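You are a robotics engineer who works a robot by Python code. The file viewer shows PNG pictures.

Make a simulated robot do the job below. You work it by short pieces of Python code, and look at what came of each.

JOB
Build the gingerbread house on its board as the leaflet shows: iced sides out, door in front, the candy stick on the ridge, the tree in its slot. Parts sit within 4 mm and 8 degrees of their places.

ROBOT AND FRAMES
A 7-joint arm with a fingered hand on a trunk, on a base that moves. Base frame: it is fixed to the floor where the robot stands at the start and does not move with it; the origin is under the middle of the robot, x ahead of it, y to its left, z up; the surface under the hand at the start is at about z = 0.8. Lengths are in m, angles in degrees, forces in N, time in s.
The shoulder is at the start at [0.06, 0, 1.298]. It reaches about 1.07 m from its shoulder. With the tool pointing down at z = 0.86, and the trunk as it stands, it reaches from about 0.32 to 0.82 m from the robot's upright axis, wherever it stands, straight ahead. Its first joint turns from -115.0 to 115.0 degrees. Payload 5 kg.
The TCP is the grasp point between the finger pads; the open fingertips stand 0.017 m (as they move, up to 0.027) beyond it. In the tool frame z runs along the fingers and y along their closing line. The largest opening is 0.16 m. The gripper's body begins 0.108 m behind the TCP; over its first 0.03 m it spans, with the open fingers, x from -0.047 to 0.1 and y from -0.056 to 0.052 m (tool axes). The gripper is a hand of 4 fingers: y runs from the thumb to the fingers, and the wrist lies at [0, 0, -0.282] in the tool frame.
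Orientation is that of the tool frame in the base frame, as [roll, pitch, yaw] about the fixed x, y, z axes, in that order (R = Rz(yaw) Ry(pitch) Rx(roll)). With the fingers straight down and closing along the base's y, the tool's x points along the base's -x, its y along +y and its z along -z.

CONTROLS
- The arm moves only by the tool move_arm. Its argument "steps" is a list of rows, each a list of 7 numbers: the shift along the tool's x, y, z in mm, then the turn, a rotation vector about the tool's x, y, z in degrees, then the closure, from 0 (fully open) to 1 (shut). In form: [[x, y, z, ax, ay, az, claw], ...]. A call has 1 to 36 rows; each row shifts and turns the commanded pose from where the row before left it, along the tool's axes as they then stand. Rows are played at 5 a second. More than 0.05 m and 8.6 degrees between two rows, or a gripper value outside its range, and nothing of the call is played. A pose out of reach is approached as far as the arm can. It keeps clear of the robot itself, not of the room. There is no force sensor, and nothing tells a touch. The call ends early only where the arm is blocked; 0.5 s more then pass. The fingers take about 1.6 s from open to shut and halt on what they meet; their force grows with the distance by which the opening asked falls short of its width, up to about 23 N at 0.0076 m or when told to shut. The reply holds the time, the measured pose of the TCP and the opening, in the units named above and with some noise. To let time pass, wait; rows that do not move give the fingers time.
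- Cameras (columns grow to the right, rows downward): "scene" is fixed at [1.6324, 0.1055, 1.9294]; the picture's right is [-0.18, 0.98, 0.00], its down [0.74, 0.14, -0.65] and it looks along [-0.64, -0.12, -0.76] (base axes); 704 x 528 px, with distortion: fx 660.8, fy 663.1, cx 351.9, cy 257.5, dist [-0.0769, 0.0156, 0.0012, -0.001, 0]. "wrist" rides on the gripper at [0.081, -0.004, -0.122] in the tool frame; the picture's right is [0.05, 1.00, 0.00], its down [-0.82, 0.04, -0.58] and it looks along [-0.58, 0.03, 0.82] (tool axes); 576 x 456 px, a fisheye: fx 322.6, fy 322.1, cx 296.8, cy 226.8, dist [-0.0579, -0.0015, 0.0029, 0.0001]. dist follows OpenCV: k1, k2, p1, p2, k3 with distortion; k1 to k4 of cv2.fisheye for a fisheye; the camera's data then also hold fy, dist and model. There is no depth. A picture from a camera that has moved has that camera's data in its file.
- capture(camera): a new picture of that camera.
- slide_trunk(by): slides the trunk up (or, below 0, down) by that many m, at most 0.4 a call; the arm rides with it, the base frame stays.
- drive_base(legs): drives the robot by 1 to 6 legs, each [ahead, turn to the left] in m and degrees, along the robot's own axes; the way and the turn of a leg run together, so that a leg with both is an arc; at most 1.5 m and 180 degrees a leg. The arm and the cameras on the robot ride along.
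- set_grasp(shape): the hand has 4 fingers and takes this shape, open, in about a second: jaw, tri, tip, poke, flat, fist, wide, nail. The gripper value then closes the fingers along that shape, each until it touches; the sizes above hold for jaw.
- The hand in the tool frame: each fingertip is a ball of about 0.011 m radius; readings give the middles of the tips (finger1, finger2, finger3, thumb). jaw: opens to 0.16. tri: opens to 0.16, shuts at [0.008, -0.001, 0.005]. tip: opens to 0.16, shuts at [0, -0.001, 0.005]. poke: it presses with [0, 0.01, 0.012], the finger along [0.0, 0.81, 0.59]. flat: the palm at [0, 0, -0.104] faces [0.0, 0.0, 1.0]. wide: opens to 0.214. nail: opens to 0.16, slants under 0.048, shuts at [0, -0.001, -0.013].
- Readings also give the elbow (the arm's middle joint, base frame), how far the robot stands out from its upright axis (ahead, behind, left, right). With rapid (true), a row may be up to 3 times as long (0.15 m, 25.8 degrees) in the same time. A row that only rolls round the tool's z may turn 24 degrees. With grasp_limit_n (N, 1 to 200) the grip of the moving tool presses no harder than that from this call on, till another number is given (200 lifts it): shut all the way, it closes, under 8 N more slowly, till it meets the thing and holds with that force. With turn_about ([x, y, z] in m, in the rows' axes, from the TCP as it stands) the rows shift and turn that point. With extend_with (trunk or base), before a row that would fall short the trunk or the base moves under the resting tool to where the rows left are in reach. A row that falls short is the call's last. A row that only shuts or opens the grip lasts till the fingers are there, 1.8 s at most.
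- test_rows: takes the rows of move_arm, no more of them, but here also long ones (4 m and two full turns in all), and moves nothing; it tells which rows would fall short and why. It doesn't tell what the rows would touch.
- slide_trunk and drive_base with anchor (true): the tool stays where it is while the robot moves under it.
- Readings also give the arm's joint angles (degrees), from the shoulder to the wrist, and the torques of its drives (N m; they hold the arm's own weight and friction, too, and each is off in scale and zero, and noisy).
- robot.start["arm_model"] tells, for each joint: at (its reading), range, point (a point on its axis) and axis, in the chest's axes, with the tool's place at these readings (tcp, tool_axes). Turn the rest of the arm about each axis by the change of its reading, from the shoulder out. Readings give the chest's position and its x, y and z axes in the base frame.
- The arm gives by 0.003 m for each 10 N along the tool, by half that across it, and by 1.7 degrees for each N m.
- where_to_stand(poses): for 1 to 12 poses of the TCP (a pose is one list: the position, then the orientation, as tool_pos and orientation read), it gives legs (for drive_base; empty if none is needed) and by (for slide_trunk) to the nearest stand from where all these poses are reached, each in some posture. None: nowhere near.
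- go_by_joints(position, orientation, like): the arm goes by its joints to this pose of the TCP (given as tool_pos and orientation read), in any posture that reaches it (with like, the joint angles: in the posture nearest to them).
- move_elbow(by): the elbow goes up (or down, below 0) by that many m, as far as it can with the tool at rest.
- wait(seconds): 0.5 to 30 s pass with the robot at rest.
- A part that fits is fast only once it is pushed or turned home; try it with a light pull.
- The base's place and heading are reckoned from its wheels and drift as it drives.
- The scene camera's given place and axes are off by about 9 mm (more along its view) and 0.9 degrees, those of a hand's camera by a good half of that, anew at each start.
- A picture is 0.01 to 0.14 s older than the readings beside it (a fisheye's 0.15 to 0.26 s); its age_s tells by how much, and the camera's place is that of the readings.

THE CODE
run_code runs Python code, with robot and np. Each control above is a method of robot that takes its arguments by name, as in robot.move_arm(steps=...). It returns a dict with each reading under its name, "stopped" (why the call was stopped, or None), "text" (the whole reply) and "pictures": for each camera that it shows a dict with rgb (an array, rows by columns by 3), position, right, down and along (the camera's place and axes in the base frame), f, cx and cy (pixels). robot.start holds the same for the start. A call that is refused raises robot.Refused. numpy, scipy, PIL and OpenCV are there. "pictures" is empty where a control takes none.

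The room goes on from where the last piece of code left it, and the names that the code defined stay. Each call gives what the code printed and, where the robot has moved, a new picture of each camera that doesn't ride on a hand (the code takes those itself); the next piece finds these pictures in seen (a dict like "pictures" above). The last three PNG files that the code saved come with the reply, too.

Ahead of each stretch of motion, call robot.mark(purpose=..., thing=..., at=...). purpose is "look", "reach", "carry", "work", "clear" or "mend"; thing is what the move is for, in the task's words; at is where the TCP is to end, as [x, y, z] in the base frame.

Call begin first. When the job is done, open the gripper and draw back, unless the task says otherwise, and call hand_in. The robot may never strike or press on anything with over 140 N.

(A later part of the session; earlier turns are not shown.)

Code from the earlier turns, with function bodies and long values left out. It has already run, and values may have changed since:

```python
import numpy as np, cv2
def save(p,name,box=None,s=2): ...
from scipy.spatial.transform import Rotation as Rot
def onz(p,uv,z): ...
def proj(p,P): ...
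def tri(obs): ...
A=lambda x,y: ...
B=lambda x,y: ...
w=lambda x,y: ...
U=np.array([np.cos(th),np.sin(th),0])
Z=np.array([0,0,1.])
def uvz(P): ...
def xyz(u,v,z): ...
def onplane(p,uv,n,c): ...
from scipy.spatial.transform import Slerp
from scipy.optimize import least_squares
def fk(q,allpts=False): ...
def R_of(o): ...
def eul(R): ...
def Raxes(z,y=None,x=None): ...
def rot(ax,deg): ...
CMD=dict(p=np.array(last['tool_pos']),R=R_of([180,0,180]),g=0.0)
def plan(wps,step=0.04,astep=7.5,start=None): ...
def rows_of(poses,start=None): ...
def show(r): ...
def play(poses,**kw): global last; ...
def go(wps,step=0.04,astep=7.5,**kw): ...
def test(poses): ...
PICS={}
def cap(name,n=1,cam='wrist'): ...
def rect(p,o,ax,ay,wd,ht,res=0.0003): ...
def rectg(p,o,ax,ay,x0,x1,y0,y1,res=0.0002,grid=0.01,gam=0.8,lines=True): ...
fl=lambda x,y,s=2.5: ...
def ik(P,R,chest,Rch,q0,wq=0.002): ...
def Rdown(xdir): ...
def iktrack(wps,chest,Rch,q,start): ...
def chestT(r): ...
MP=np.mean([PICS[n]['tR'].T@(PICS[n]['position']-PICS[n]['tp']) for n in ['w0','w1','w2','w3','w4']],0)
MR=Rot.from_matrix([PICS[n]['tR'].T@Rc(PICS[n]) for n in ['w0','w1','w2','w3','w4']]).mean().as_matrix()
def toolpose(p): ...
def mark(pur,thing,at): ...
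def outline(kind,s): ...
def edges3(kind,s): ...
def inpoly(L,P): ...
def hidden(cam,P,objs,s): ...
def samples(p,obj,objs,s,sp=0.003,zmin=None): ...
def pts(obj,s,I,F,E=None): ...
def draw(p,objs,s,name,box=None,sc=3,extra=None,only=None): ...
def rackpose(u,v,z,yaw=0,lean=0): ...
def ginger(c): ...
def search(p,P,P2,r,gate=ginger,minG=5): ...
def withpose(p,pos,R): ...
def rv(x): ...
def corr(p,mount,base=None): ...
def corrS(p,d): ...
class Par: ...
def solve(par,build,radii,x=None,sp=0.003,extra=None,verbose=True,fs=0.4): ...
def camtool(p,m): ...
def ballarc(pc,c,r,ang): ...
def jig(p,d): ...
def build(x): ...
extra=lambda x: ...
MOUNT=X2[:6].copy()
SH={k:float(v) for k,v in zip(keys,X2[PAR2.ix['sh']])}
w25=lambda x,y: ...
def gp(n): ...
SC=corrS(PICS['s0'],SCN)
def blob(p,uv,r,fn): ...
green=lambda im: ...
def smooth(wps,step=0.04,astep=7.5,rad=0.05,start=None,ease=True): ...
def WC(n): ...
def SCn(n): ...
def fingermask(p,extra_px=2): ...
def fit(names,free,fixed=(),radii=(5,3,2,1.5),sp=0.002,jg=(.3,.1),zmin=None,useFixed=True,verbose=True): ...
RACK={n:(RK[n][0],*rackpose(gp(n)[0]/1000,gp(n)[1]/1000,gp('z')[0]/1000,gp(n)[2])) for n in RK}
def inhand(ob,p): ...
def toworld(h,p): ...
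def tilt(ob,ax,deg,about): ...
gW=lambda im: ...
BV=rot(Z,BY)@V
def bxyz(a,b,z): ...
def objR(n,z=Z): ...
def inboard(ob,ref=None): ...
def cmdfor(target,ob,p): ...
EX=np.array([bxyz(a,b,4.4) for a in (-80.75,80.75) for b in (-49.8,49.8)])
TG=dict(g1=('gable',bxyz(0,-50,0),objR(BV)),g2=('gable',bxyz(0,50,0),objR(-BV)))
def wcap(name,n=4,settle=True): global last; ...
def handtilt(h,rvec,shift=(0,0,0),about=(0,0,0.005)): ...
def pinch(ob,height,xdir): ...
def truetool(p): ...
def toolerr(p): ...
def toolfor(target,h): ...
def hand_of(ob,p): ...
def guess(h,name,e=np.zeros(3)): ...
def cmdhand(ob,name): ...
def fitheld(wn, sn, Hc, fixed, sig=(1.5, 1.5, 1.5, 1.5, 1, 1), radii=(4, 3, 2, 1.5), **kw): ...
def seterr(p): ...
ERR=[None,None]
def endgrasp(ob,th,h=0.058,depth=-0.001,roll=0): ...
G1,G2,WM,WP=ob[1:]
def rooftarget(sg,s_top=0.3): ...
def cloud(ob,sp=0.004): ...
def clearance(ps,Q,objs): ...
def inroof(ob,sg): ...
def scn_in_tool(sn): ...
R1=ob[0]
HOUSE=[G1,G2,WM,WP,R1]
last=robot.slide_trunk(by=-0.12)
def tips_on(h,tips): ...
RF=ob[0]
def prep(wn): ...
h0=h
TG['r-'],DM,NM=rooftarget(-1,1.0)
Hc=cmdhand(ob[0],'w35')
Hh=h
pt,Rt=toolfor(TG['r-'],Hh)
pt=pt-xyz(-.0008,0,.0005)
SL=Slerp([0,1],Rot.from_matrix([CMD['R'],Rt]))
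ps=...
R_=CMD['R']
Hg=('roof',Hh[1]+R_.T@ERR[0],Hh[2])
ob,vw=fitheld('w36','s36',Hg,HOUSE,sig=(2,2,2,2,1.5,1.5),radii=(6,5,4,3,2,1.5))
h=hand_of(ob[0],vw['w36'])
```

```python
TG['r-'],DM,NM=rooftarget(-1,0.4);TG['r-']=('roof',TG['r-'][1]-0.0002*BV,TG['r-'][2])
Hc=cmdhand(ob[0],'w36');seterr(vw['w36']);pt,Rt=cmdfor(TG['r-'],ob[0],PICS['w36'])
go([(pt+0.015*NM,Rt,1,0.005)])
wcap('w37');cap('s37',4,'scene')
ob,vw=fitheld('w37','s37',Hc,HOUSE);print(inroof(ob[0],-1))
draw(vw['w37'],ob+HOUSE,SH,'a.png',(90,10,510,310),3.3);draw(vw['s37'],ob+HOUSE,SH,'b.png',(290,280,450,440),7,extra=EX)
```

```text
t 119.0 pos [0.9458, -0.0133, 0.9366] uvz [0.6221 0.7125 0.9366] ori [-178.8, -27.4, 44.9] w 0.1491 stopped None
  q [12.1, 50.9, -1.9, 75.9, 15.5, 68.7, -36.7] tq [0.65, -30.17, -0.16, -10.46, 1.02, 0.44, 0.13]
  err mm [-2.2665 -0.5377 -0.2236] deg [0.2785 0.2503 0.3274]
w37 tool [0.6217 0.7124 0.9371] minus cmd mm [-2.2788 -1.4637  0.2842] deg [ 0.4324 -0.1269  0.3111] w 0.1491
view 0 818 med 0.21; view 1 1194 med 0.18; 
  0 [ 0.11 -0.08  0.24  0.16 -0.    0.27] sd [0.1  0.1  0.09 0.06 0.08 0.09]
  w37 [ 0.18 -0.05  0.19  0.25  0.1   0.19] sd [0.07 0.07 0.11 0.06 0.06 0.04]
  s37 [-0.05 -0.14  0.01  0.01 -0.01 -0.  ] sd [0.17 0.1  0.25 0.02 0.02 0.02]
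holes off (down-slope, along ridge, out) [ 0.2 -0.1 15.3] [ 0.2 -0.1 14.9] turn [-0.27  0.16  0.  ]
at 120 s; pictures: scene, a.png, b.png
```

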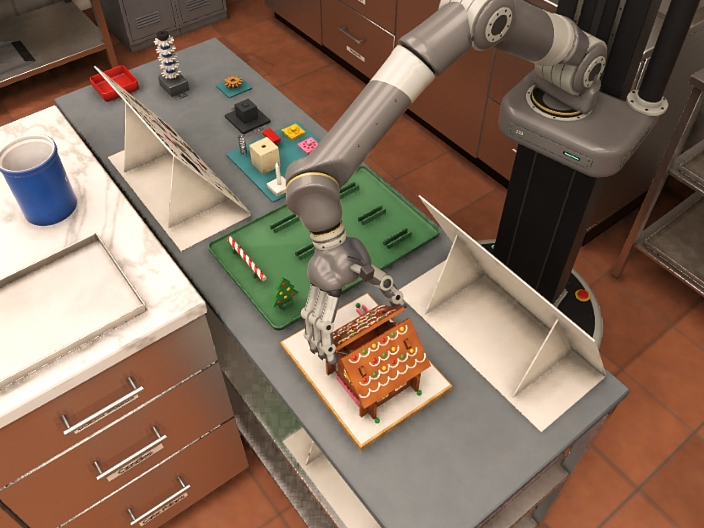

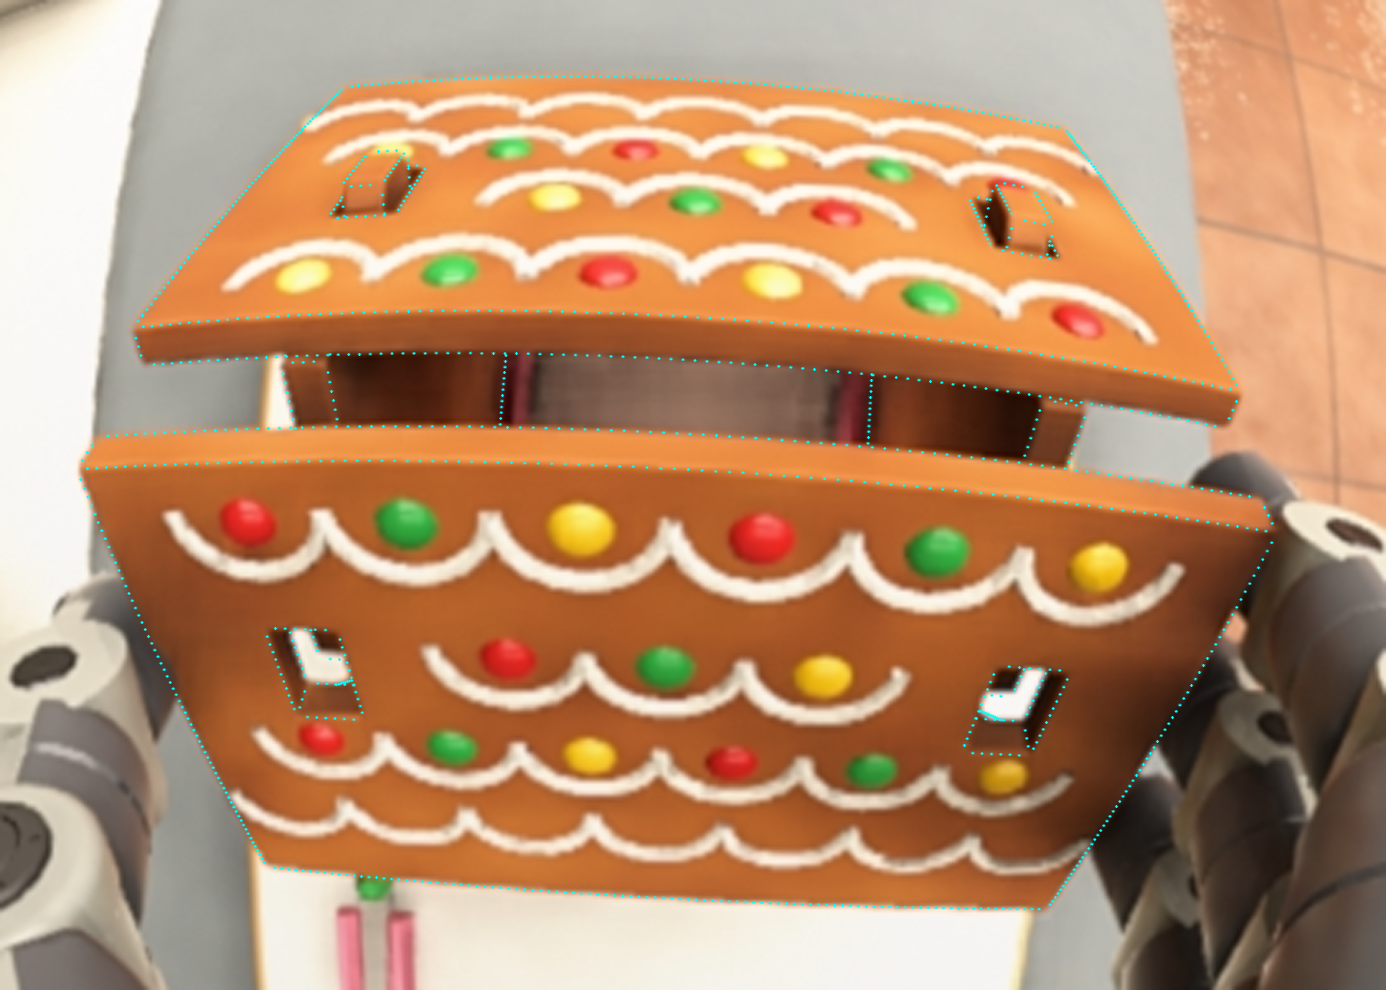

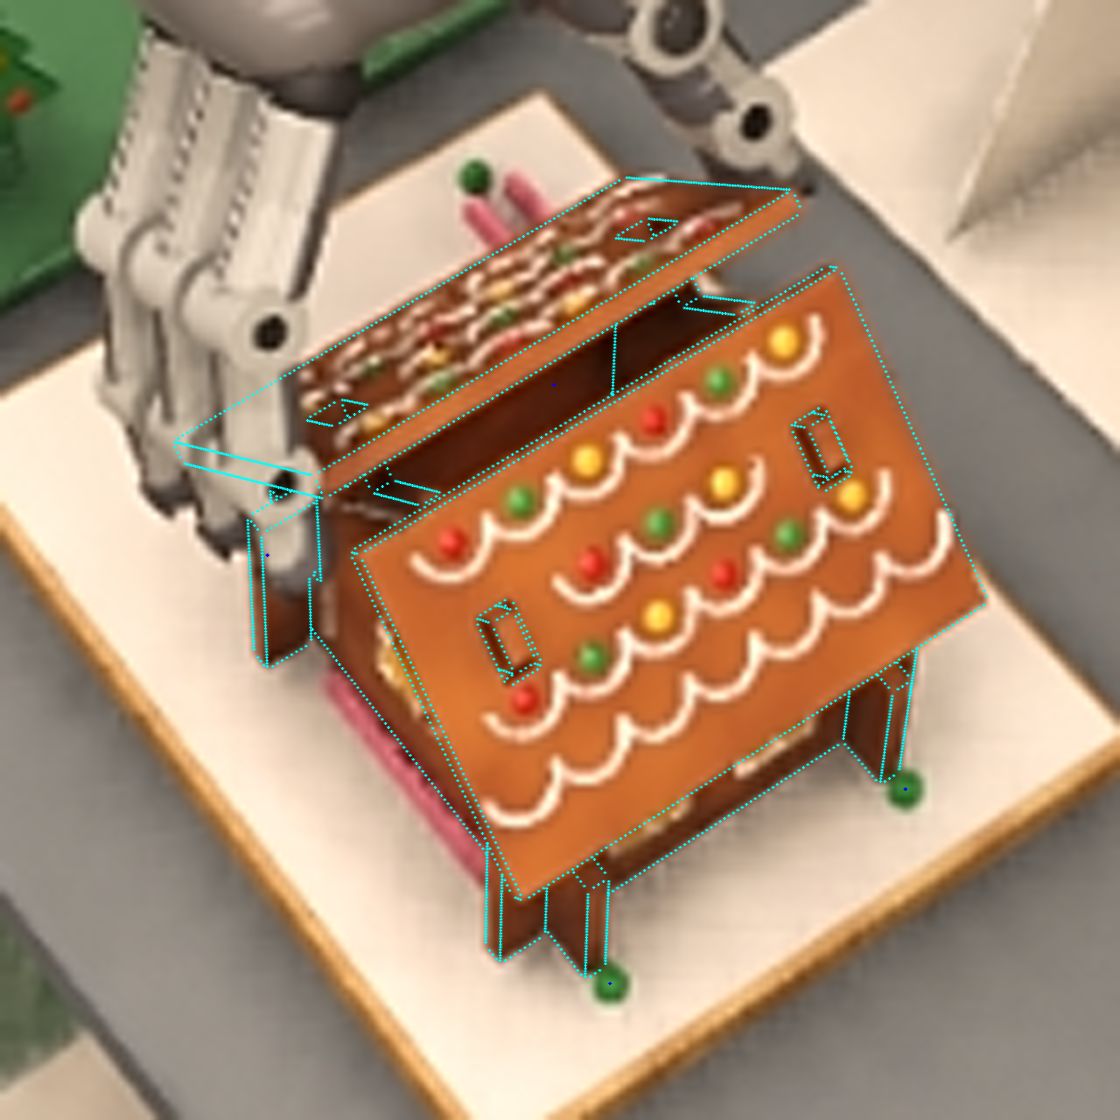

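```python
Hc=cmdhand(ob[0],'w37');seterr(vw['w37']);pt,Rt=cmdfor(TG['r-'],ob[0],PICS['w37'])
go([(pt+0.006*NM,Rt,1,0.0045),(pt+0.0008*NM+0.0003*DM,Rt,1,0.003)])
wcap('w38');cap('s38',4,'scene')
ob,vw=fitheld('w38','s38',Hc,HOUSE);print(inroof(ob[0],-1))
draw(vw['w38'],ob+HOUSE,SH,'a.png',(90,10,510,310),3.3);draw(vw['s38'],ob+HOUSE,SH,'b.png',(290,280,450,440),7,extra=EX)
```

```text
t 120.9 pos [0.9521, -0.0078, 0.9274] uvz [0.6304 0.7135 0.9274] ori [-179.3, -27.0, 44.6] w 0.1491 stopped None
  q [11.4, 51.4, -1.7, 76.6, 16.7, 66.3, -35.6] tq [-0.1, -30.22, 0.03, -10.15, 0.97, 0.58, 0.11]
  err mm [-2.8133 -1.9455  1.0665] deg [-0.0756  0.241  -0.0116]
w38 tool [0.6302 0.7122 0.9265] minus cmd mm [-3.5752 -2.1494  0.1176] deg [ 0.2451 -0.0924  0.0805] w 0.1482
view 0 778 med 0.22; view 1 1129 med 0.20; 
  0 [-0.22 -1.12 -0.29  0.38  0.11 -0.2 ] sd [0.1  0.1  0.09 0.07 0.09 0.1 ]
  w38 [-0.85 -0.54  0.46 -0.15 -0.06 -0.25] sd [0.06 0.06 0.1  0.07 0.06 0.04]
  s38 [-0.1  -0.19 -0.01  0.01 -0.   -0.  ] sd [0.17 0.1  0.25 0.02 0.02 0.02]
holes off (down-slope, along ridge, out) [ 0.9 -0.4  1.8] [ 1.1 -0.4  2.2] turn [ 0.2   0.38 -0.11]
at 121 s; pictures: scene, a.png, b.png
```

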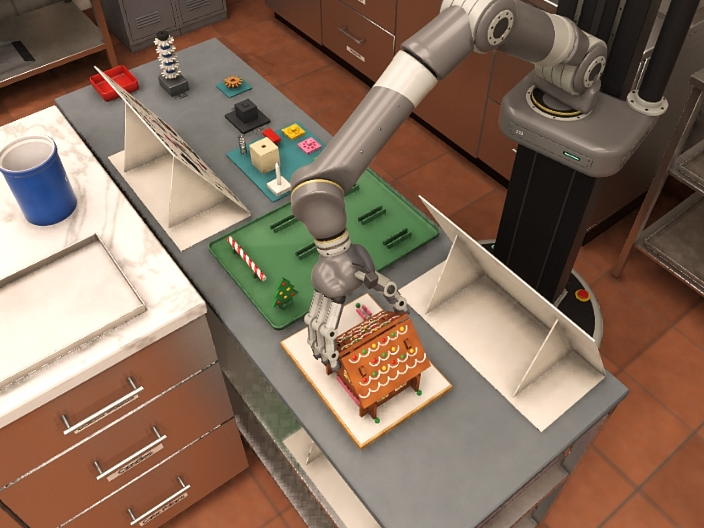

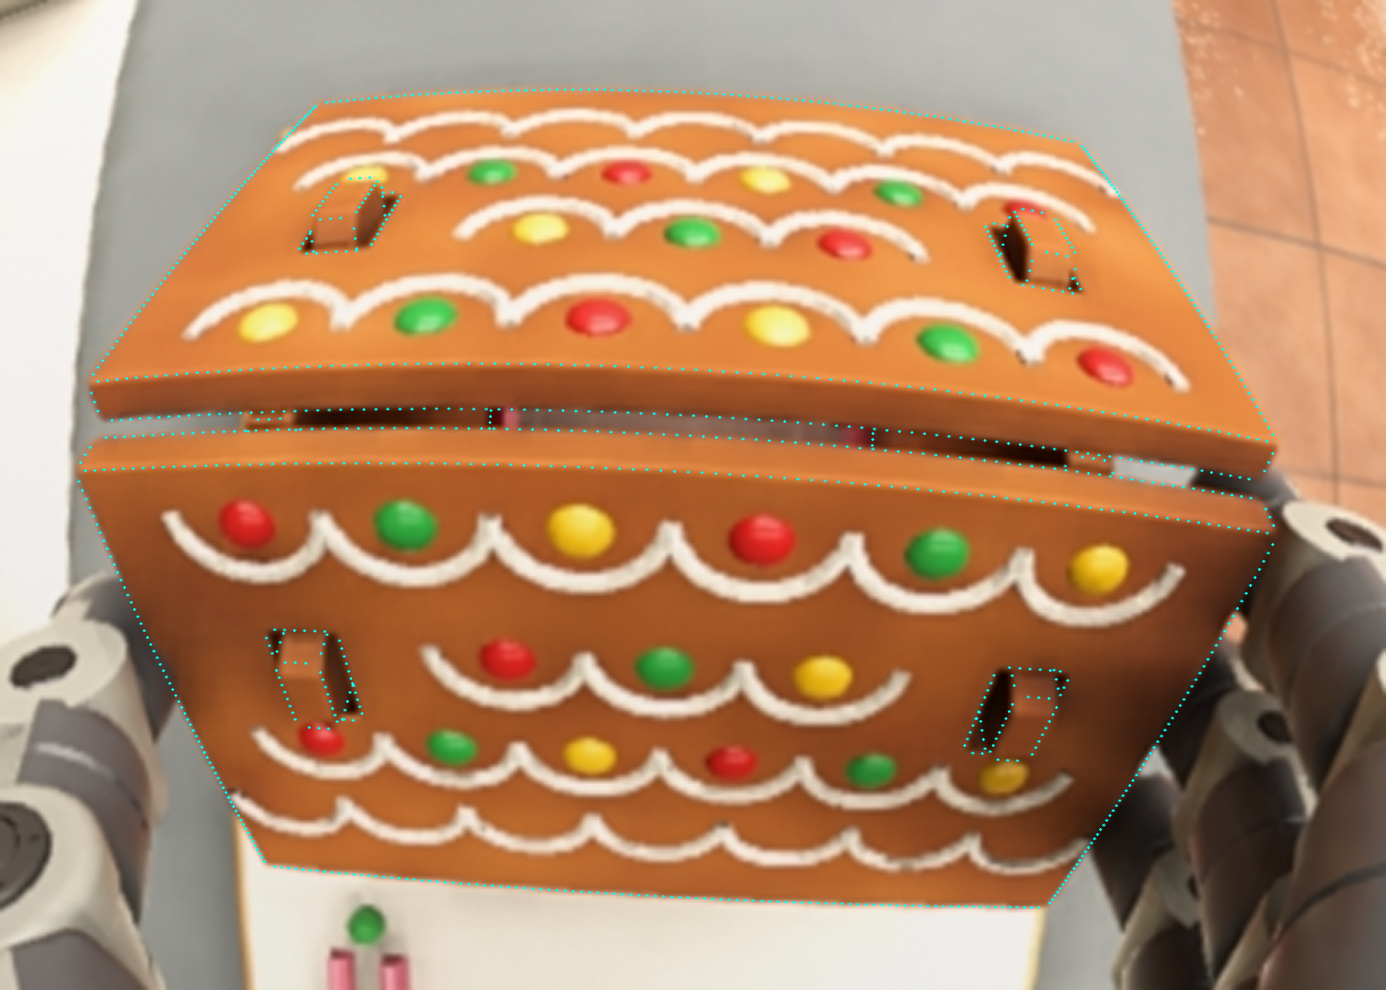

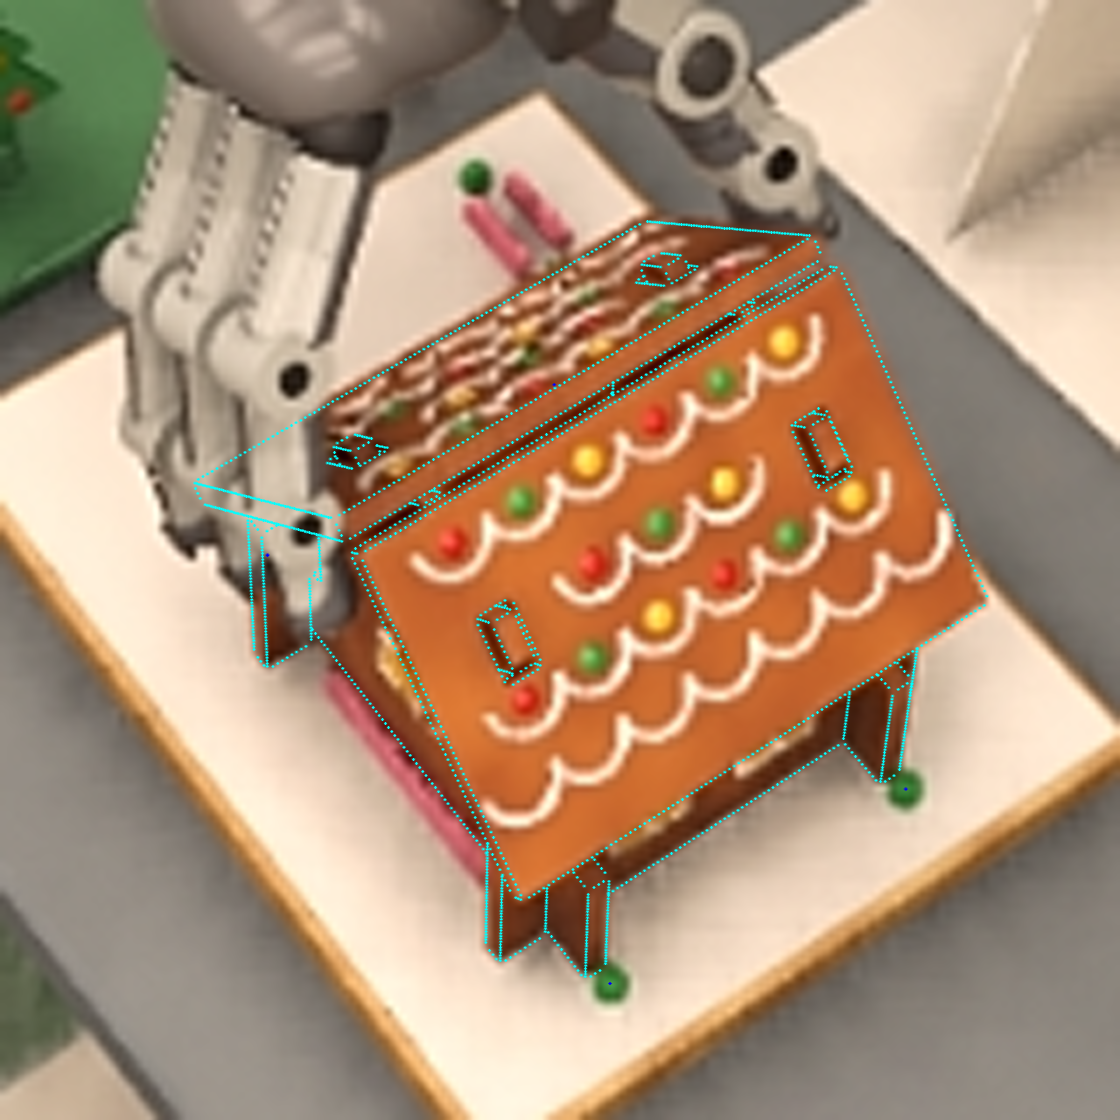

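```python
R2=ob[0]
e1,_=tri([(SC,A(195,537)),(WC('w26'),w(1068,72)),(WC('w4'),w25(1272,340))]);e2,_2=tri([(SC,A(372,745)),(WC('w32'),w(917,535)),(WC('w7'),w25(745,962)),(WC('w31'),w(818,647))])
print(uvz(e1),_,uvz(e2),_2,np.linalg.norm(e2-e1))
sc_=(e1+e2)/2;Rs=Raxes(-Z,x=rot(Z,-1.4)@U);ps_=sc_+0.005*Z
p0=CMD['p']-0.001*NM;s1=dict(p=p0,R=CMD['R'],g=0.14)
SL=Slerp([0,1],Rot.from_matrix([CMD['R'],Rs]))
ps2=smooth([(p0+0.045*NM,None,0.14),(xyz(.52,.72,.985),SL(0.3).as_matrix(),0.3),(xyz(.30,.735,.96),Rs,0.82),(ps_+0.06*Z,Rs,0.82)],start=s1,rad=0.025,step=0.035)
test(ps2)
```

```text
[0.1831 0.7388 0.8255] [0.0019, 0.0017, 0.0015] [0.3311 0.7436 0.8235] [0.0017, 0.0012, 0.0025, 0.0008] 0.1481134392560302
every row is in reach
fingertips at the last pose, as now bent (base frame): [[0.801, -0.339, 0.884], [0.782, -0.362, 0.884], [0.761, -0.384, 0.884], [0.656, -0.244, 0.887]]
at 121 s; pictures: scene
```

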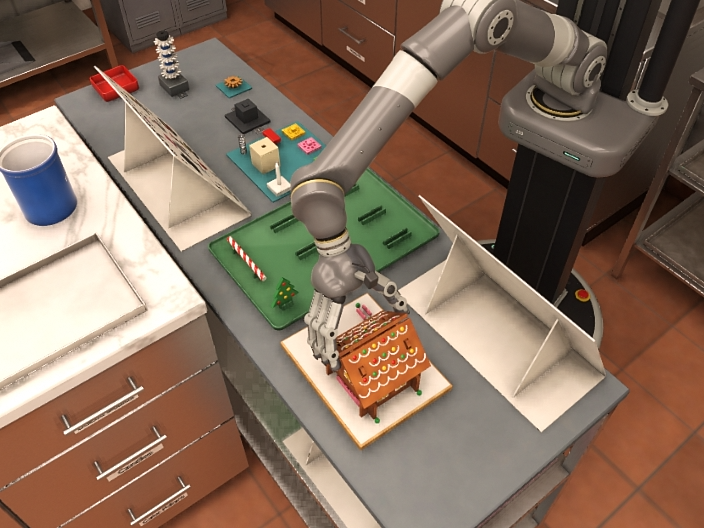

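```python
mark('carry','second roof',p0)
play(plan([(p0,None,1)]))
mark('clear','second roof',p0+0.045*NM)
play(plan([(None,None,0.14)]))
wcap('w39',settle=False);cap('s39',4,'scene');print(last['fingertips'])
save(PICS['w39'],'c.png',(60,10,530,310),2.5)
mark('reach','candy stick',ps_)
play(ps2)
wcap('w40');cap('s40',6,'scene');print(last['fingertips'])
ob,vw=fit(['s40'],[(*R2,[1,1,1,1,1,1]),(*R1,[1,1,1,1,1,1]),(*G1,[1,1,.3,1,.3,1]),(*G2,[1,1,.3,1,.3,1]),(*WM,[1,1,.5,1,1,1]),(*WP,[1,1,.5,1,1,1])],[],radii=(2,1.5),zmin=0.011,sp=0.003)
print(inroof(ob[0],-1));print(inroof(ob[1],1))
for o_,k in zip(ob[2:],['g1','g2','w-','w+']): print(k,inboard(o_,TG[k]))
save(PICS['w40'],'a.png',None,2.5);draw(vw['s40'],ob,SH,'b.png',(300,290,450,440),7,extra=EX)
```

```text
t 121.9 pos [0.9524, -0.0071, 0.9265] uvz [0.6311 0.7133 0.9265] ori [-179.2, -27.1, 44.6] w 0.1479 stopped None
  q [11.3, 51.4, -1.7, 76.7, 16.8, 66.1, -35.5] tq [-0.48, -30.6, 0.12, -10.18, 1.03, 0.56, 0.18]
  err mm [-3.0165 -1.7423  0.8736] deg [0.0579 0.2323 0.0342]
t 123.5 pos [0.9525, -0.0069, 0.9265] uvz [0.6313 0.7132 0.9265] ori [-179.1, -26.9, 44.6] w 0.1828 stopped None
  q [11.2, 51.4, -1.7, 76.6, 16.8, 66.1, -35.5] tq [0.54, -30.14, -0.46, -10.6, 0.87, 0.38, 0.14]
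  err mm [-2.9165 -1.5423  0.8736] deg [-0.0191  0.4373  0.0793]
w39 tool [0.6329 0.713  0.9266] minus cmd mm [-1.573  -1.3656  0.9445] deg [ 0.1714 -0.1549  0.0403] w 0.1828
[[0.03, 0.1017, -0.0009], [0.0002, 0.1023, -0.001], [-0.0302, 0.1018, -0.001], [0.0002, -0.1058, -0.0031]]
t 126.8 pos [0.7191, -0.3024, 0.8874] uvz [0.2555 0.7371 0.8874] ori [-179.9, 0.3, 46.7] w 0.0448 stopped None
  q [25.0, 64.7, -15.8, 53.0, -5.5, 75.5, -46.2] tq [0.48, -33.79, -3.4, -10.85, 0.24, -0.08, 0.22]
  err mm [-4.137   1.5816 -2.1042] deg [-0.1497  0.2786  0.0297]
w40 tool [0.2549 0.7385 0.8896] minus cmd mm [-2.2262 -2.7101  0.1052] deg [ 0.009  -0.2123 -0.1892] w 0.0391
[[0.0303, 0.0291, 0.0059], [0.0005, 0.0289, 0.0056], [-0.0299, 0.0288, 0.0058], [0.0004, -0.0314, 0.0026]]
view 0 720 med 0.16; 
  0 [-0.42  0.11  0.06 -0.    0.15  0.24] sd [0.47 0.37 0.91 0.19 0.45 0.14]
  1 [ 0.14 -0.04 -0.59  0.18  0.05 -0.03] sd [0.43 0.87 0.39 0.51 0.19 0.33]
  2 [-0.13  0.09  0.   -0.1   0.13  0.17] sd [0.48 0.46 0.3  0.43 0.28 0.43]
  3 [ 0.53 -0.08 -0.03  0.06  0.05  0.13] sd [0.48 0.37 0.3  0.33 0.28 0.26]
  4 [-0.05  0.16 -0.02 -0.42 -0.29  0.11] sd [0.48 0.79 0.49 0.83 0.69 0.75]
  5 [ 0.27 -0.02  0.02  0.   -0.04 -0.21] sd [0.5  0.62 0.49 0.86 0.83 0.29]
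  s40 [-0.05 -0.13  0.07  0.   -0.   -0.  ] sd [0.26 0.25 0.28 0.02 0.02 0.02]
holes off (down-slope, along ridge, out) [ 0.7 -0.8  1.9] [ 1.1 -0.8  1.8] turn [-0.04  0.38 -0.25]
holes off (down-slope, along ridge, out) [ 0.9 -0.1  0.9] [ 1.1 -0.1  1.1] turn [ 0.12  0.52 -0.11]
g1 at [  0.2 -50.1   0. ] off [ 0.2 -0.1  0. ] turn [ 0.14  0.23 -0.07]
g2 at [ 0.8 49.2 -0. ] off [ 0.8 -0.8 -0. ] turn [ 0.38  0.15 -0.56]
w- at [-55.3   0.2   0.6] off [-0.7  0.4  0.6] turn [-0.56 -0.74  0.4 ]
w+ at [54.7 -0.8  0.2] off [-0.2 -0.8  0.2] turn [-0.03 -0.06 -0.22]
at 127 s; pictures: scene, c.png, a.png, b.png
```

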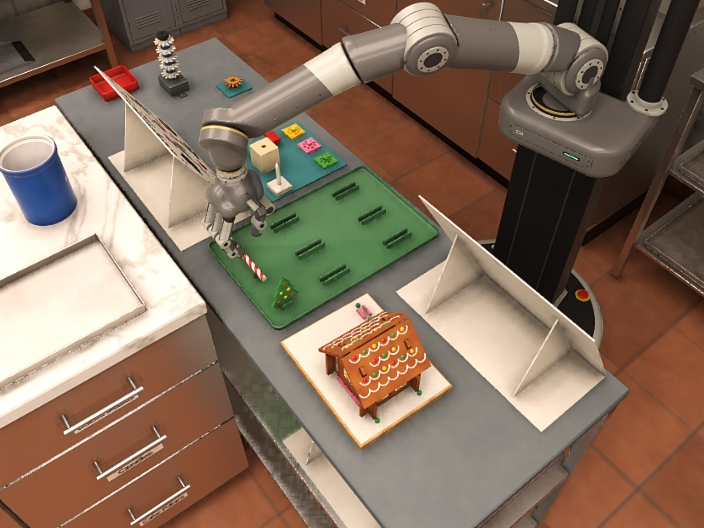

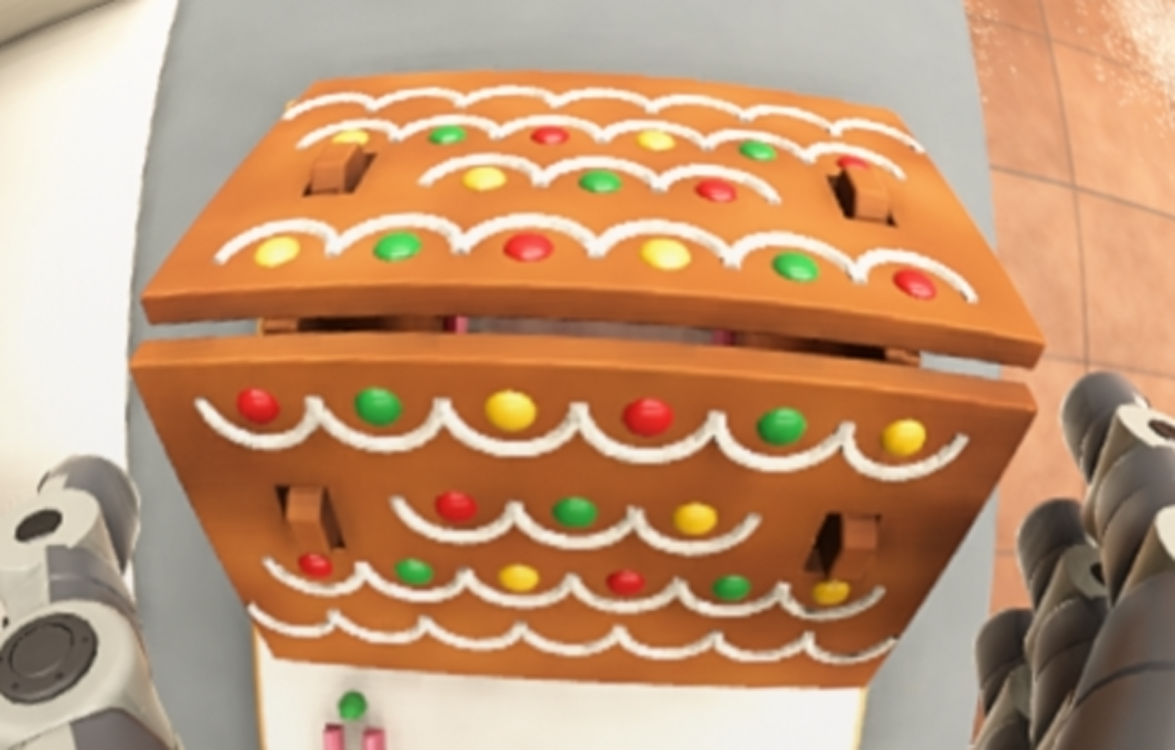

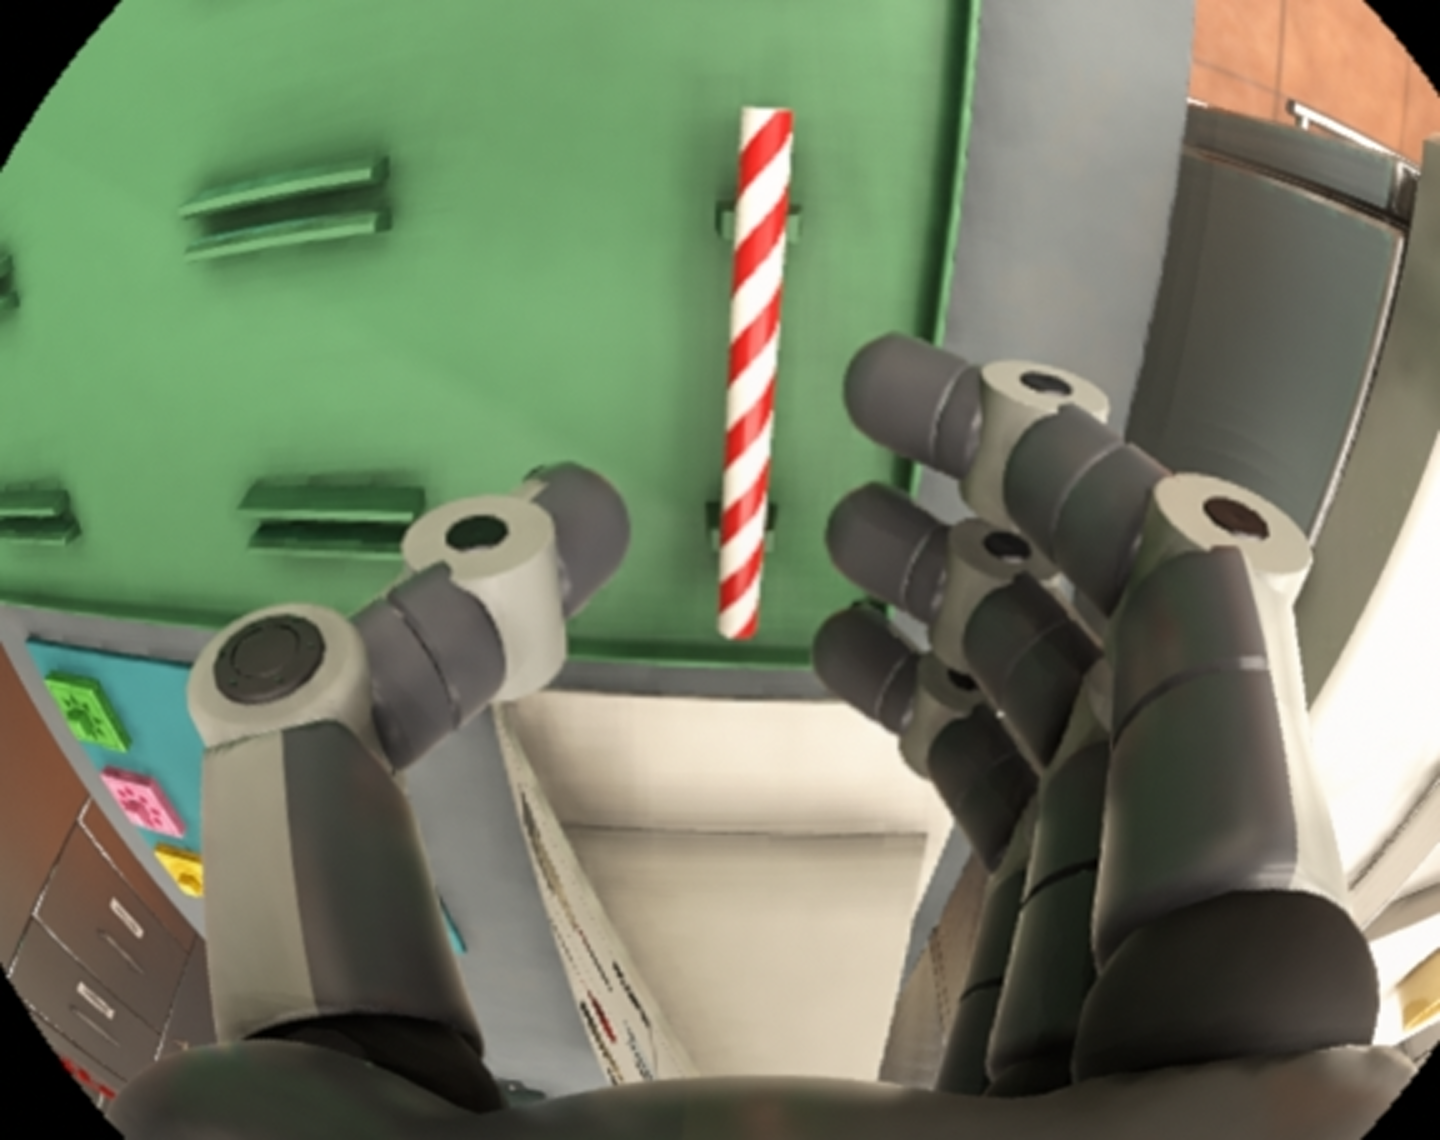

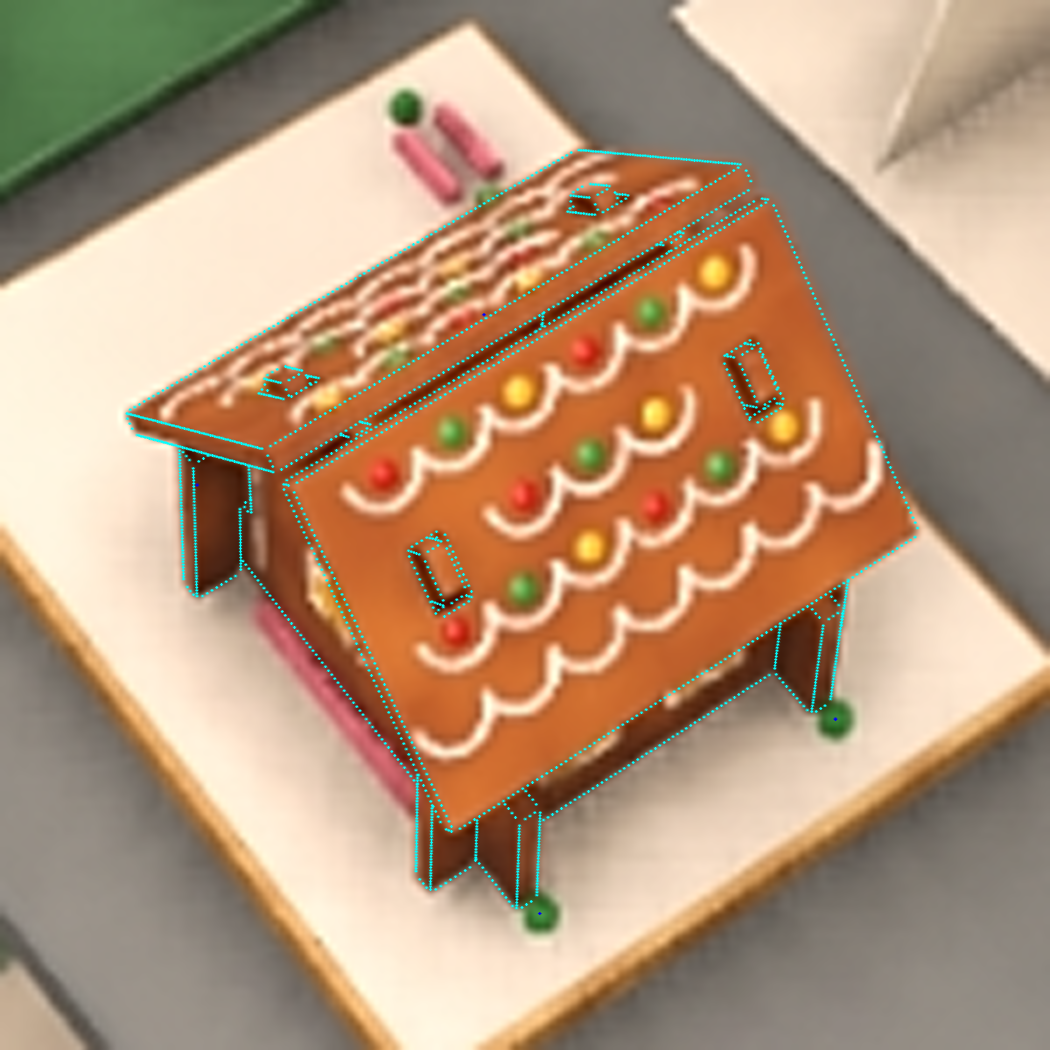

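```python
R2,R1,G1,G2,WM,WP=ob;HOUSE=[G1,G2,WM,WP,R1,R2]
def cylpts(p,c,d,r,L,n=30):
    """points on the outline of a rod and a neighbour of each along the outline"""
    cam=np.array(p['position']);t=np.linspace(-L*0.95,L*0.95,n);v=cam-c;v=v-d*(v@d);D=np.linalg.norm(v);v/=D;s=np.cross(d,v)
    P=[];Q=[]
    for k in (-1,1):
        o=r*(r/D*v+k*np.sqrt(1-(r/D)**2)*s);P+=list(c+t[:,None]*d+o);Q+=list(c+(t[:,None]+0.001)*d+o)
    for k in (-1,1):
        far=1 if ((cam-(c+k*L*d))@d)*k<0 else -1
        for a in np.linspace(-0.9,0.9,7):
            f=lambda a:c+k*L*d+r*(far*np.cos(a)*v+np.sin(a)*s);P.append(f(a));Q.append(f(a+0.2))
    return np.array(P),np.array(Q)
def fitrod(views,c,d,r,L,sigr=1.,sigL=2.,radii=(5,3,2,1.5),chan=None,sigc=(5,5,5),siga=3):
    e1=np.cross(d,Z);e1/=np.linalg.norm(e1);e2=np.cross(e1,d);x=np.zeros(7)
    def un(x):
        dd=d+e1*np.radians(x[3])+e2*np.radians(x[4]);return c+(d*x[0]+e1*x[1]+e2*x[2])/1000,dd/np.linalg.norm(dd),r+x[5]/1000,L+x[6]/1000
    vs=[]
    for p in views:
        q=dict(p);im=p['rgb'].astype(np.float32);g=(chan or (lambda im:im[...,0]))(im);q['f32']=np.dstack([g,g,g]);vs.append(q)
    for rr in radii:
        data=[]
        for q in vs:
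            P,Q=cylpts(q,*un(x));m,nm,good,wt=search(q,P,Q,rr,gate=None,minG=12)
            if 'mask' in q:
                uv=np.clip(np.round(m).astype(int),0,np.array(q['mask'].shape[::-1])-1);good&=~q['mask'][uv[:,1],uv[:,0]]
            data.append((m,nm,good))
        def f(x):
            out=[]
            for q,(m,nm,good) in zip(vs,data):
                e=((proj(q,cylpts(q,*un(x))[0])-m)*nm).sum(1)[good];k=max(.4,rr/4);out.append(np.sign(e)*k*np.sqrt(np.log1p((e/k)**2)))
            return np.concatenate(out+[0.6*x/np.array([*sigc,siga,siga,sigr,sigL])])
        x=least_squares(f,x,method='lm').x
    print('rod change',x.round(2));return un(x)
def drawrod(p,rod,name,box,sc,objs=()):
    return draw(p,list(objs),SH,name,box,sc,extra=cylpts(p,*rod)[0])
W40=WC('w40');S26=SCn('s26')
rod=fitrod([W40,S26],sc_,(e2-e1)/np.linalg.norm(e2-e1),0.0055,0.074)
print(uvz(rod[0]),uvz(rod[1]),rod[2:]);print('in tool',truetool(W40)[1].T@(rod[0]-truetool(W40)[0]))
drawrod(W40,rod,'a.png',(230,20,380,280),4);drawrod(S26,rod,'b.png',(215,225,285,295),10)
cr=onz(W40,[w25(760,203),w25(757,238),w25(742,505),w25(740,548),w25(718,220),w25(800,222)],0.822);print(((cr-rod[0])@np.c_[rod[1],np.cross(rod[1],Z)]*1000).round(1))
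print('rim',uvz(onz(W40,[w25(950,200),w25(935,330)],0.812)))
```

```text
rod change [-2.75  0.59 -3.74 -0.22  0.47  0.34  1.24]
[0.2543 0.7417 0.8208] [ 0.9996  0.0282 -0.0057] (np.float64(0.005838139835980835), np.float64(0.07523643251735054))
in tool [-0.0002  0.0032  0.0688]
[[ 51.5  -0.5]
 [ 42.7  -0.8]
 [-31.6  -0.7]
 [-45.8  -0.6]
 [ 46.8 -10.1]
 [ 47.4   9.1]]
rim [[0.3085 0.7902 0.812 ]
 [0.2724 0.7898 0.812 ]]
at 127 s; pictures: a.png, b.png
```

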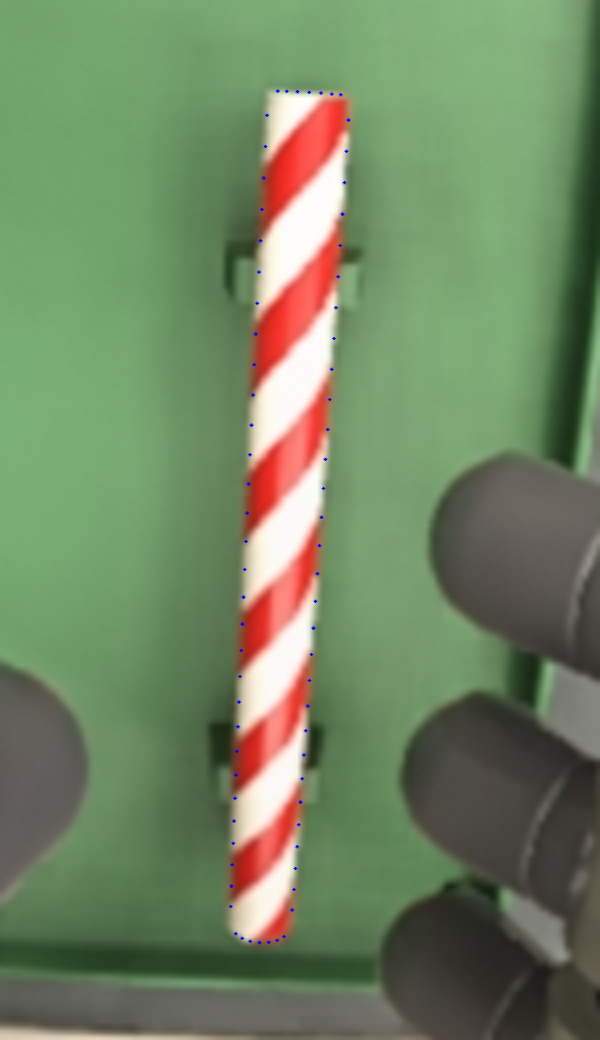

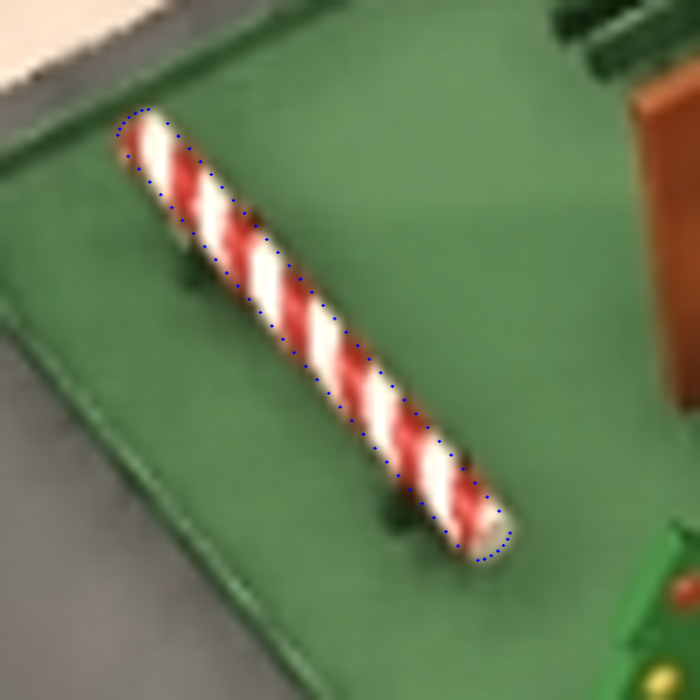

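```python
_,v32=fit(['w32'],[(*RACK['r1'],[.2,.2,.2,.1,.1,.1])],[G1,G2,WM,WP,R1],radii=(4,3,2,1.5),jg=(2,.3),verbose=False,sp=0.003)
_,v26=fit(['w26'],[(*RACK['r2'],[.2,.2,.2,.1,.1,.1])],[RACK['r1'],G1,G2,WM,WP],radii=(4,3,2,1.5),jg=(2,.3),verbose=False,sp=0.003)
a=v32['w32'];m=np.zeros((456,576),bool);m[305:]=True;m[:,478:]=True;a['mask']=m
rod2=fitrod([a,v26['w26'],S26],*rod,sigr=.3,sigL=.3,radii=(4,3,2,1.5))
print(uvz(rod2[0]),uvz(rod2[1]),rod2[2:])
drawrod(a,rod2,'a.png',(420,240,510,350),8);drawrod(v26['w26'],rod2,'b.png',(400,0,560,60),8)
```

```text
rod change [ 1.72  0.82  1.54 -0.08  0.42 -0.23 -0.11]
[0.256  0.7426 0.8223] [0.9996 0.0268 0.0016] (np.float64(0.005608777980378703), np.float64(0.07512638045038893))
at 127 s; pictures: a.png, b.png
```

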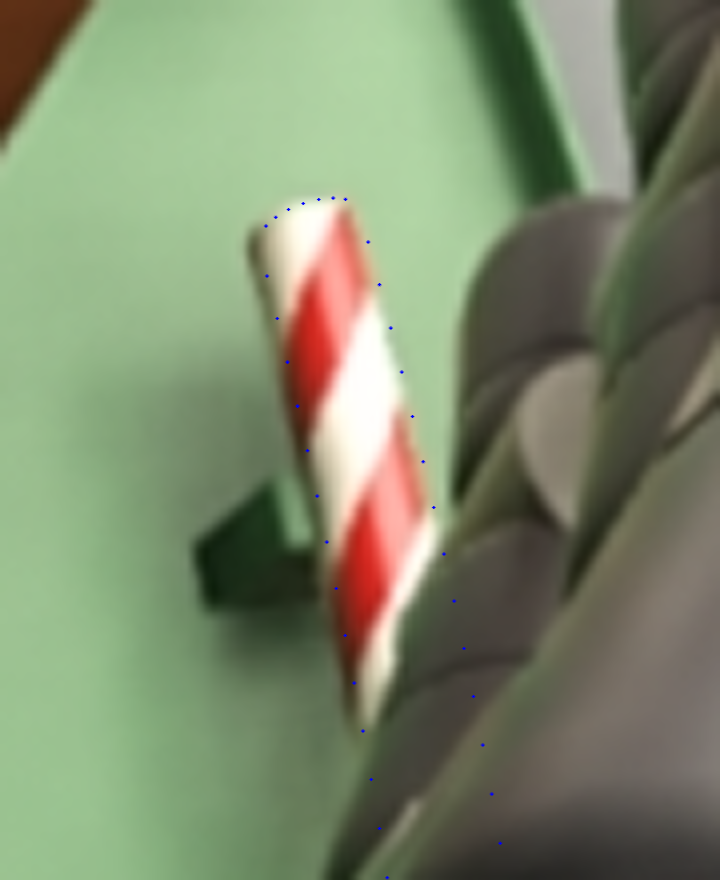

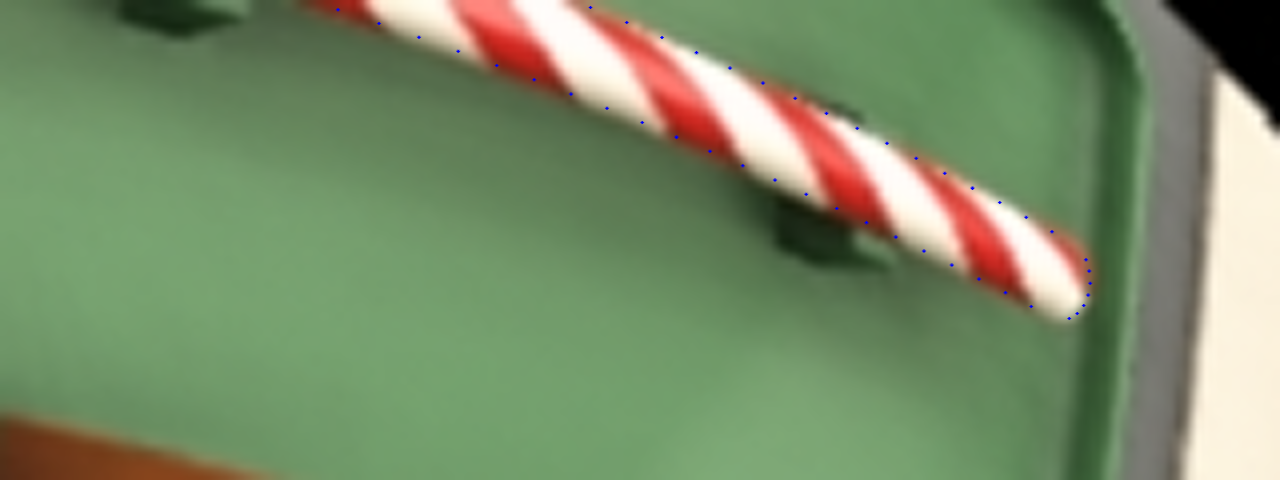

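```python
R_=CMD['R'];pg=CMD['p']+R_@np.array([-0.0002,0.0044,0.0634])
mark('reach','candy stick',pg)
go([(pg+0.03*Z,None,0.85,0.017),(pg+0.006*Z,None,0.85,0.012),(pg,None,0.85)])
wcap('w41');print(last['fingertips'])
W=camtool(PICS['w41'],MOUNT)
import builtins
def rod_in_tool(name,c0=(0,-.0012,.005),mask=None):
    W=camtool(PICS[name],MOUNT)
    if mask is not None: W['mask']=mask
    r=fitrod([W],np.array(c0,float),np.array([1.,0,0]),0.0057,0.0752,sigr=.1,sigL=.05,radii=(6,4,3,2,1.5),chan=lambda im:im[...,0])
    print('rod in tool mm',r[0]*1000,'dir deg',np.degrees(r[1][1:]));return W,r
W,rt=rod_in_tool('w41');drawrod(W,rt,'a.png',(150,0,450,400),3)
```

```text
t 128.8 pos [0.7238, -0.3088, 0.8263] uvz [0.2539 0.7448 0.8263] ori [180.0, 0.3, 46.7] w 0.0315 stopped None
  q [25.8, 71.4, -14.9, 49.0, -4.0, 71.8, -44.4] tq [0.12, -33.93, -3.66, -10.95, 0.06, 0.05, 0.23]
  err mm [-2.5003 -1.6537  0.1958] deg [-0.2183  0.2058  0.03  ]
w41 tool [0.2553 0.7429 0.8257] minus cmd mm [-1.529  -2.6836 -0.378 ] deg [-0.005  -0.1536 -0.1493] w 0.0315
[[0.0298, 0.0273, 0.0065], [-0.0003, 0.0271, 0.0059], [-0.0297, 0.0263, 0.0057], [-0.0007, -0.029, 0.0033]]
rod change [-0.2   1.98  0.25 -0.04 -0.84  0.06 -0.  ]
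rod in tool mm [-0.1985 -3.1801  5.2461] dir deg [ 0.0433 -0.8396]
at 129 s; pictures: scene, a.png
```

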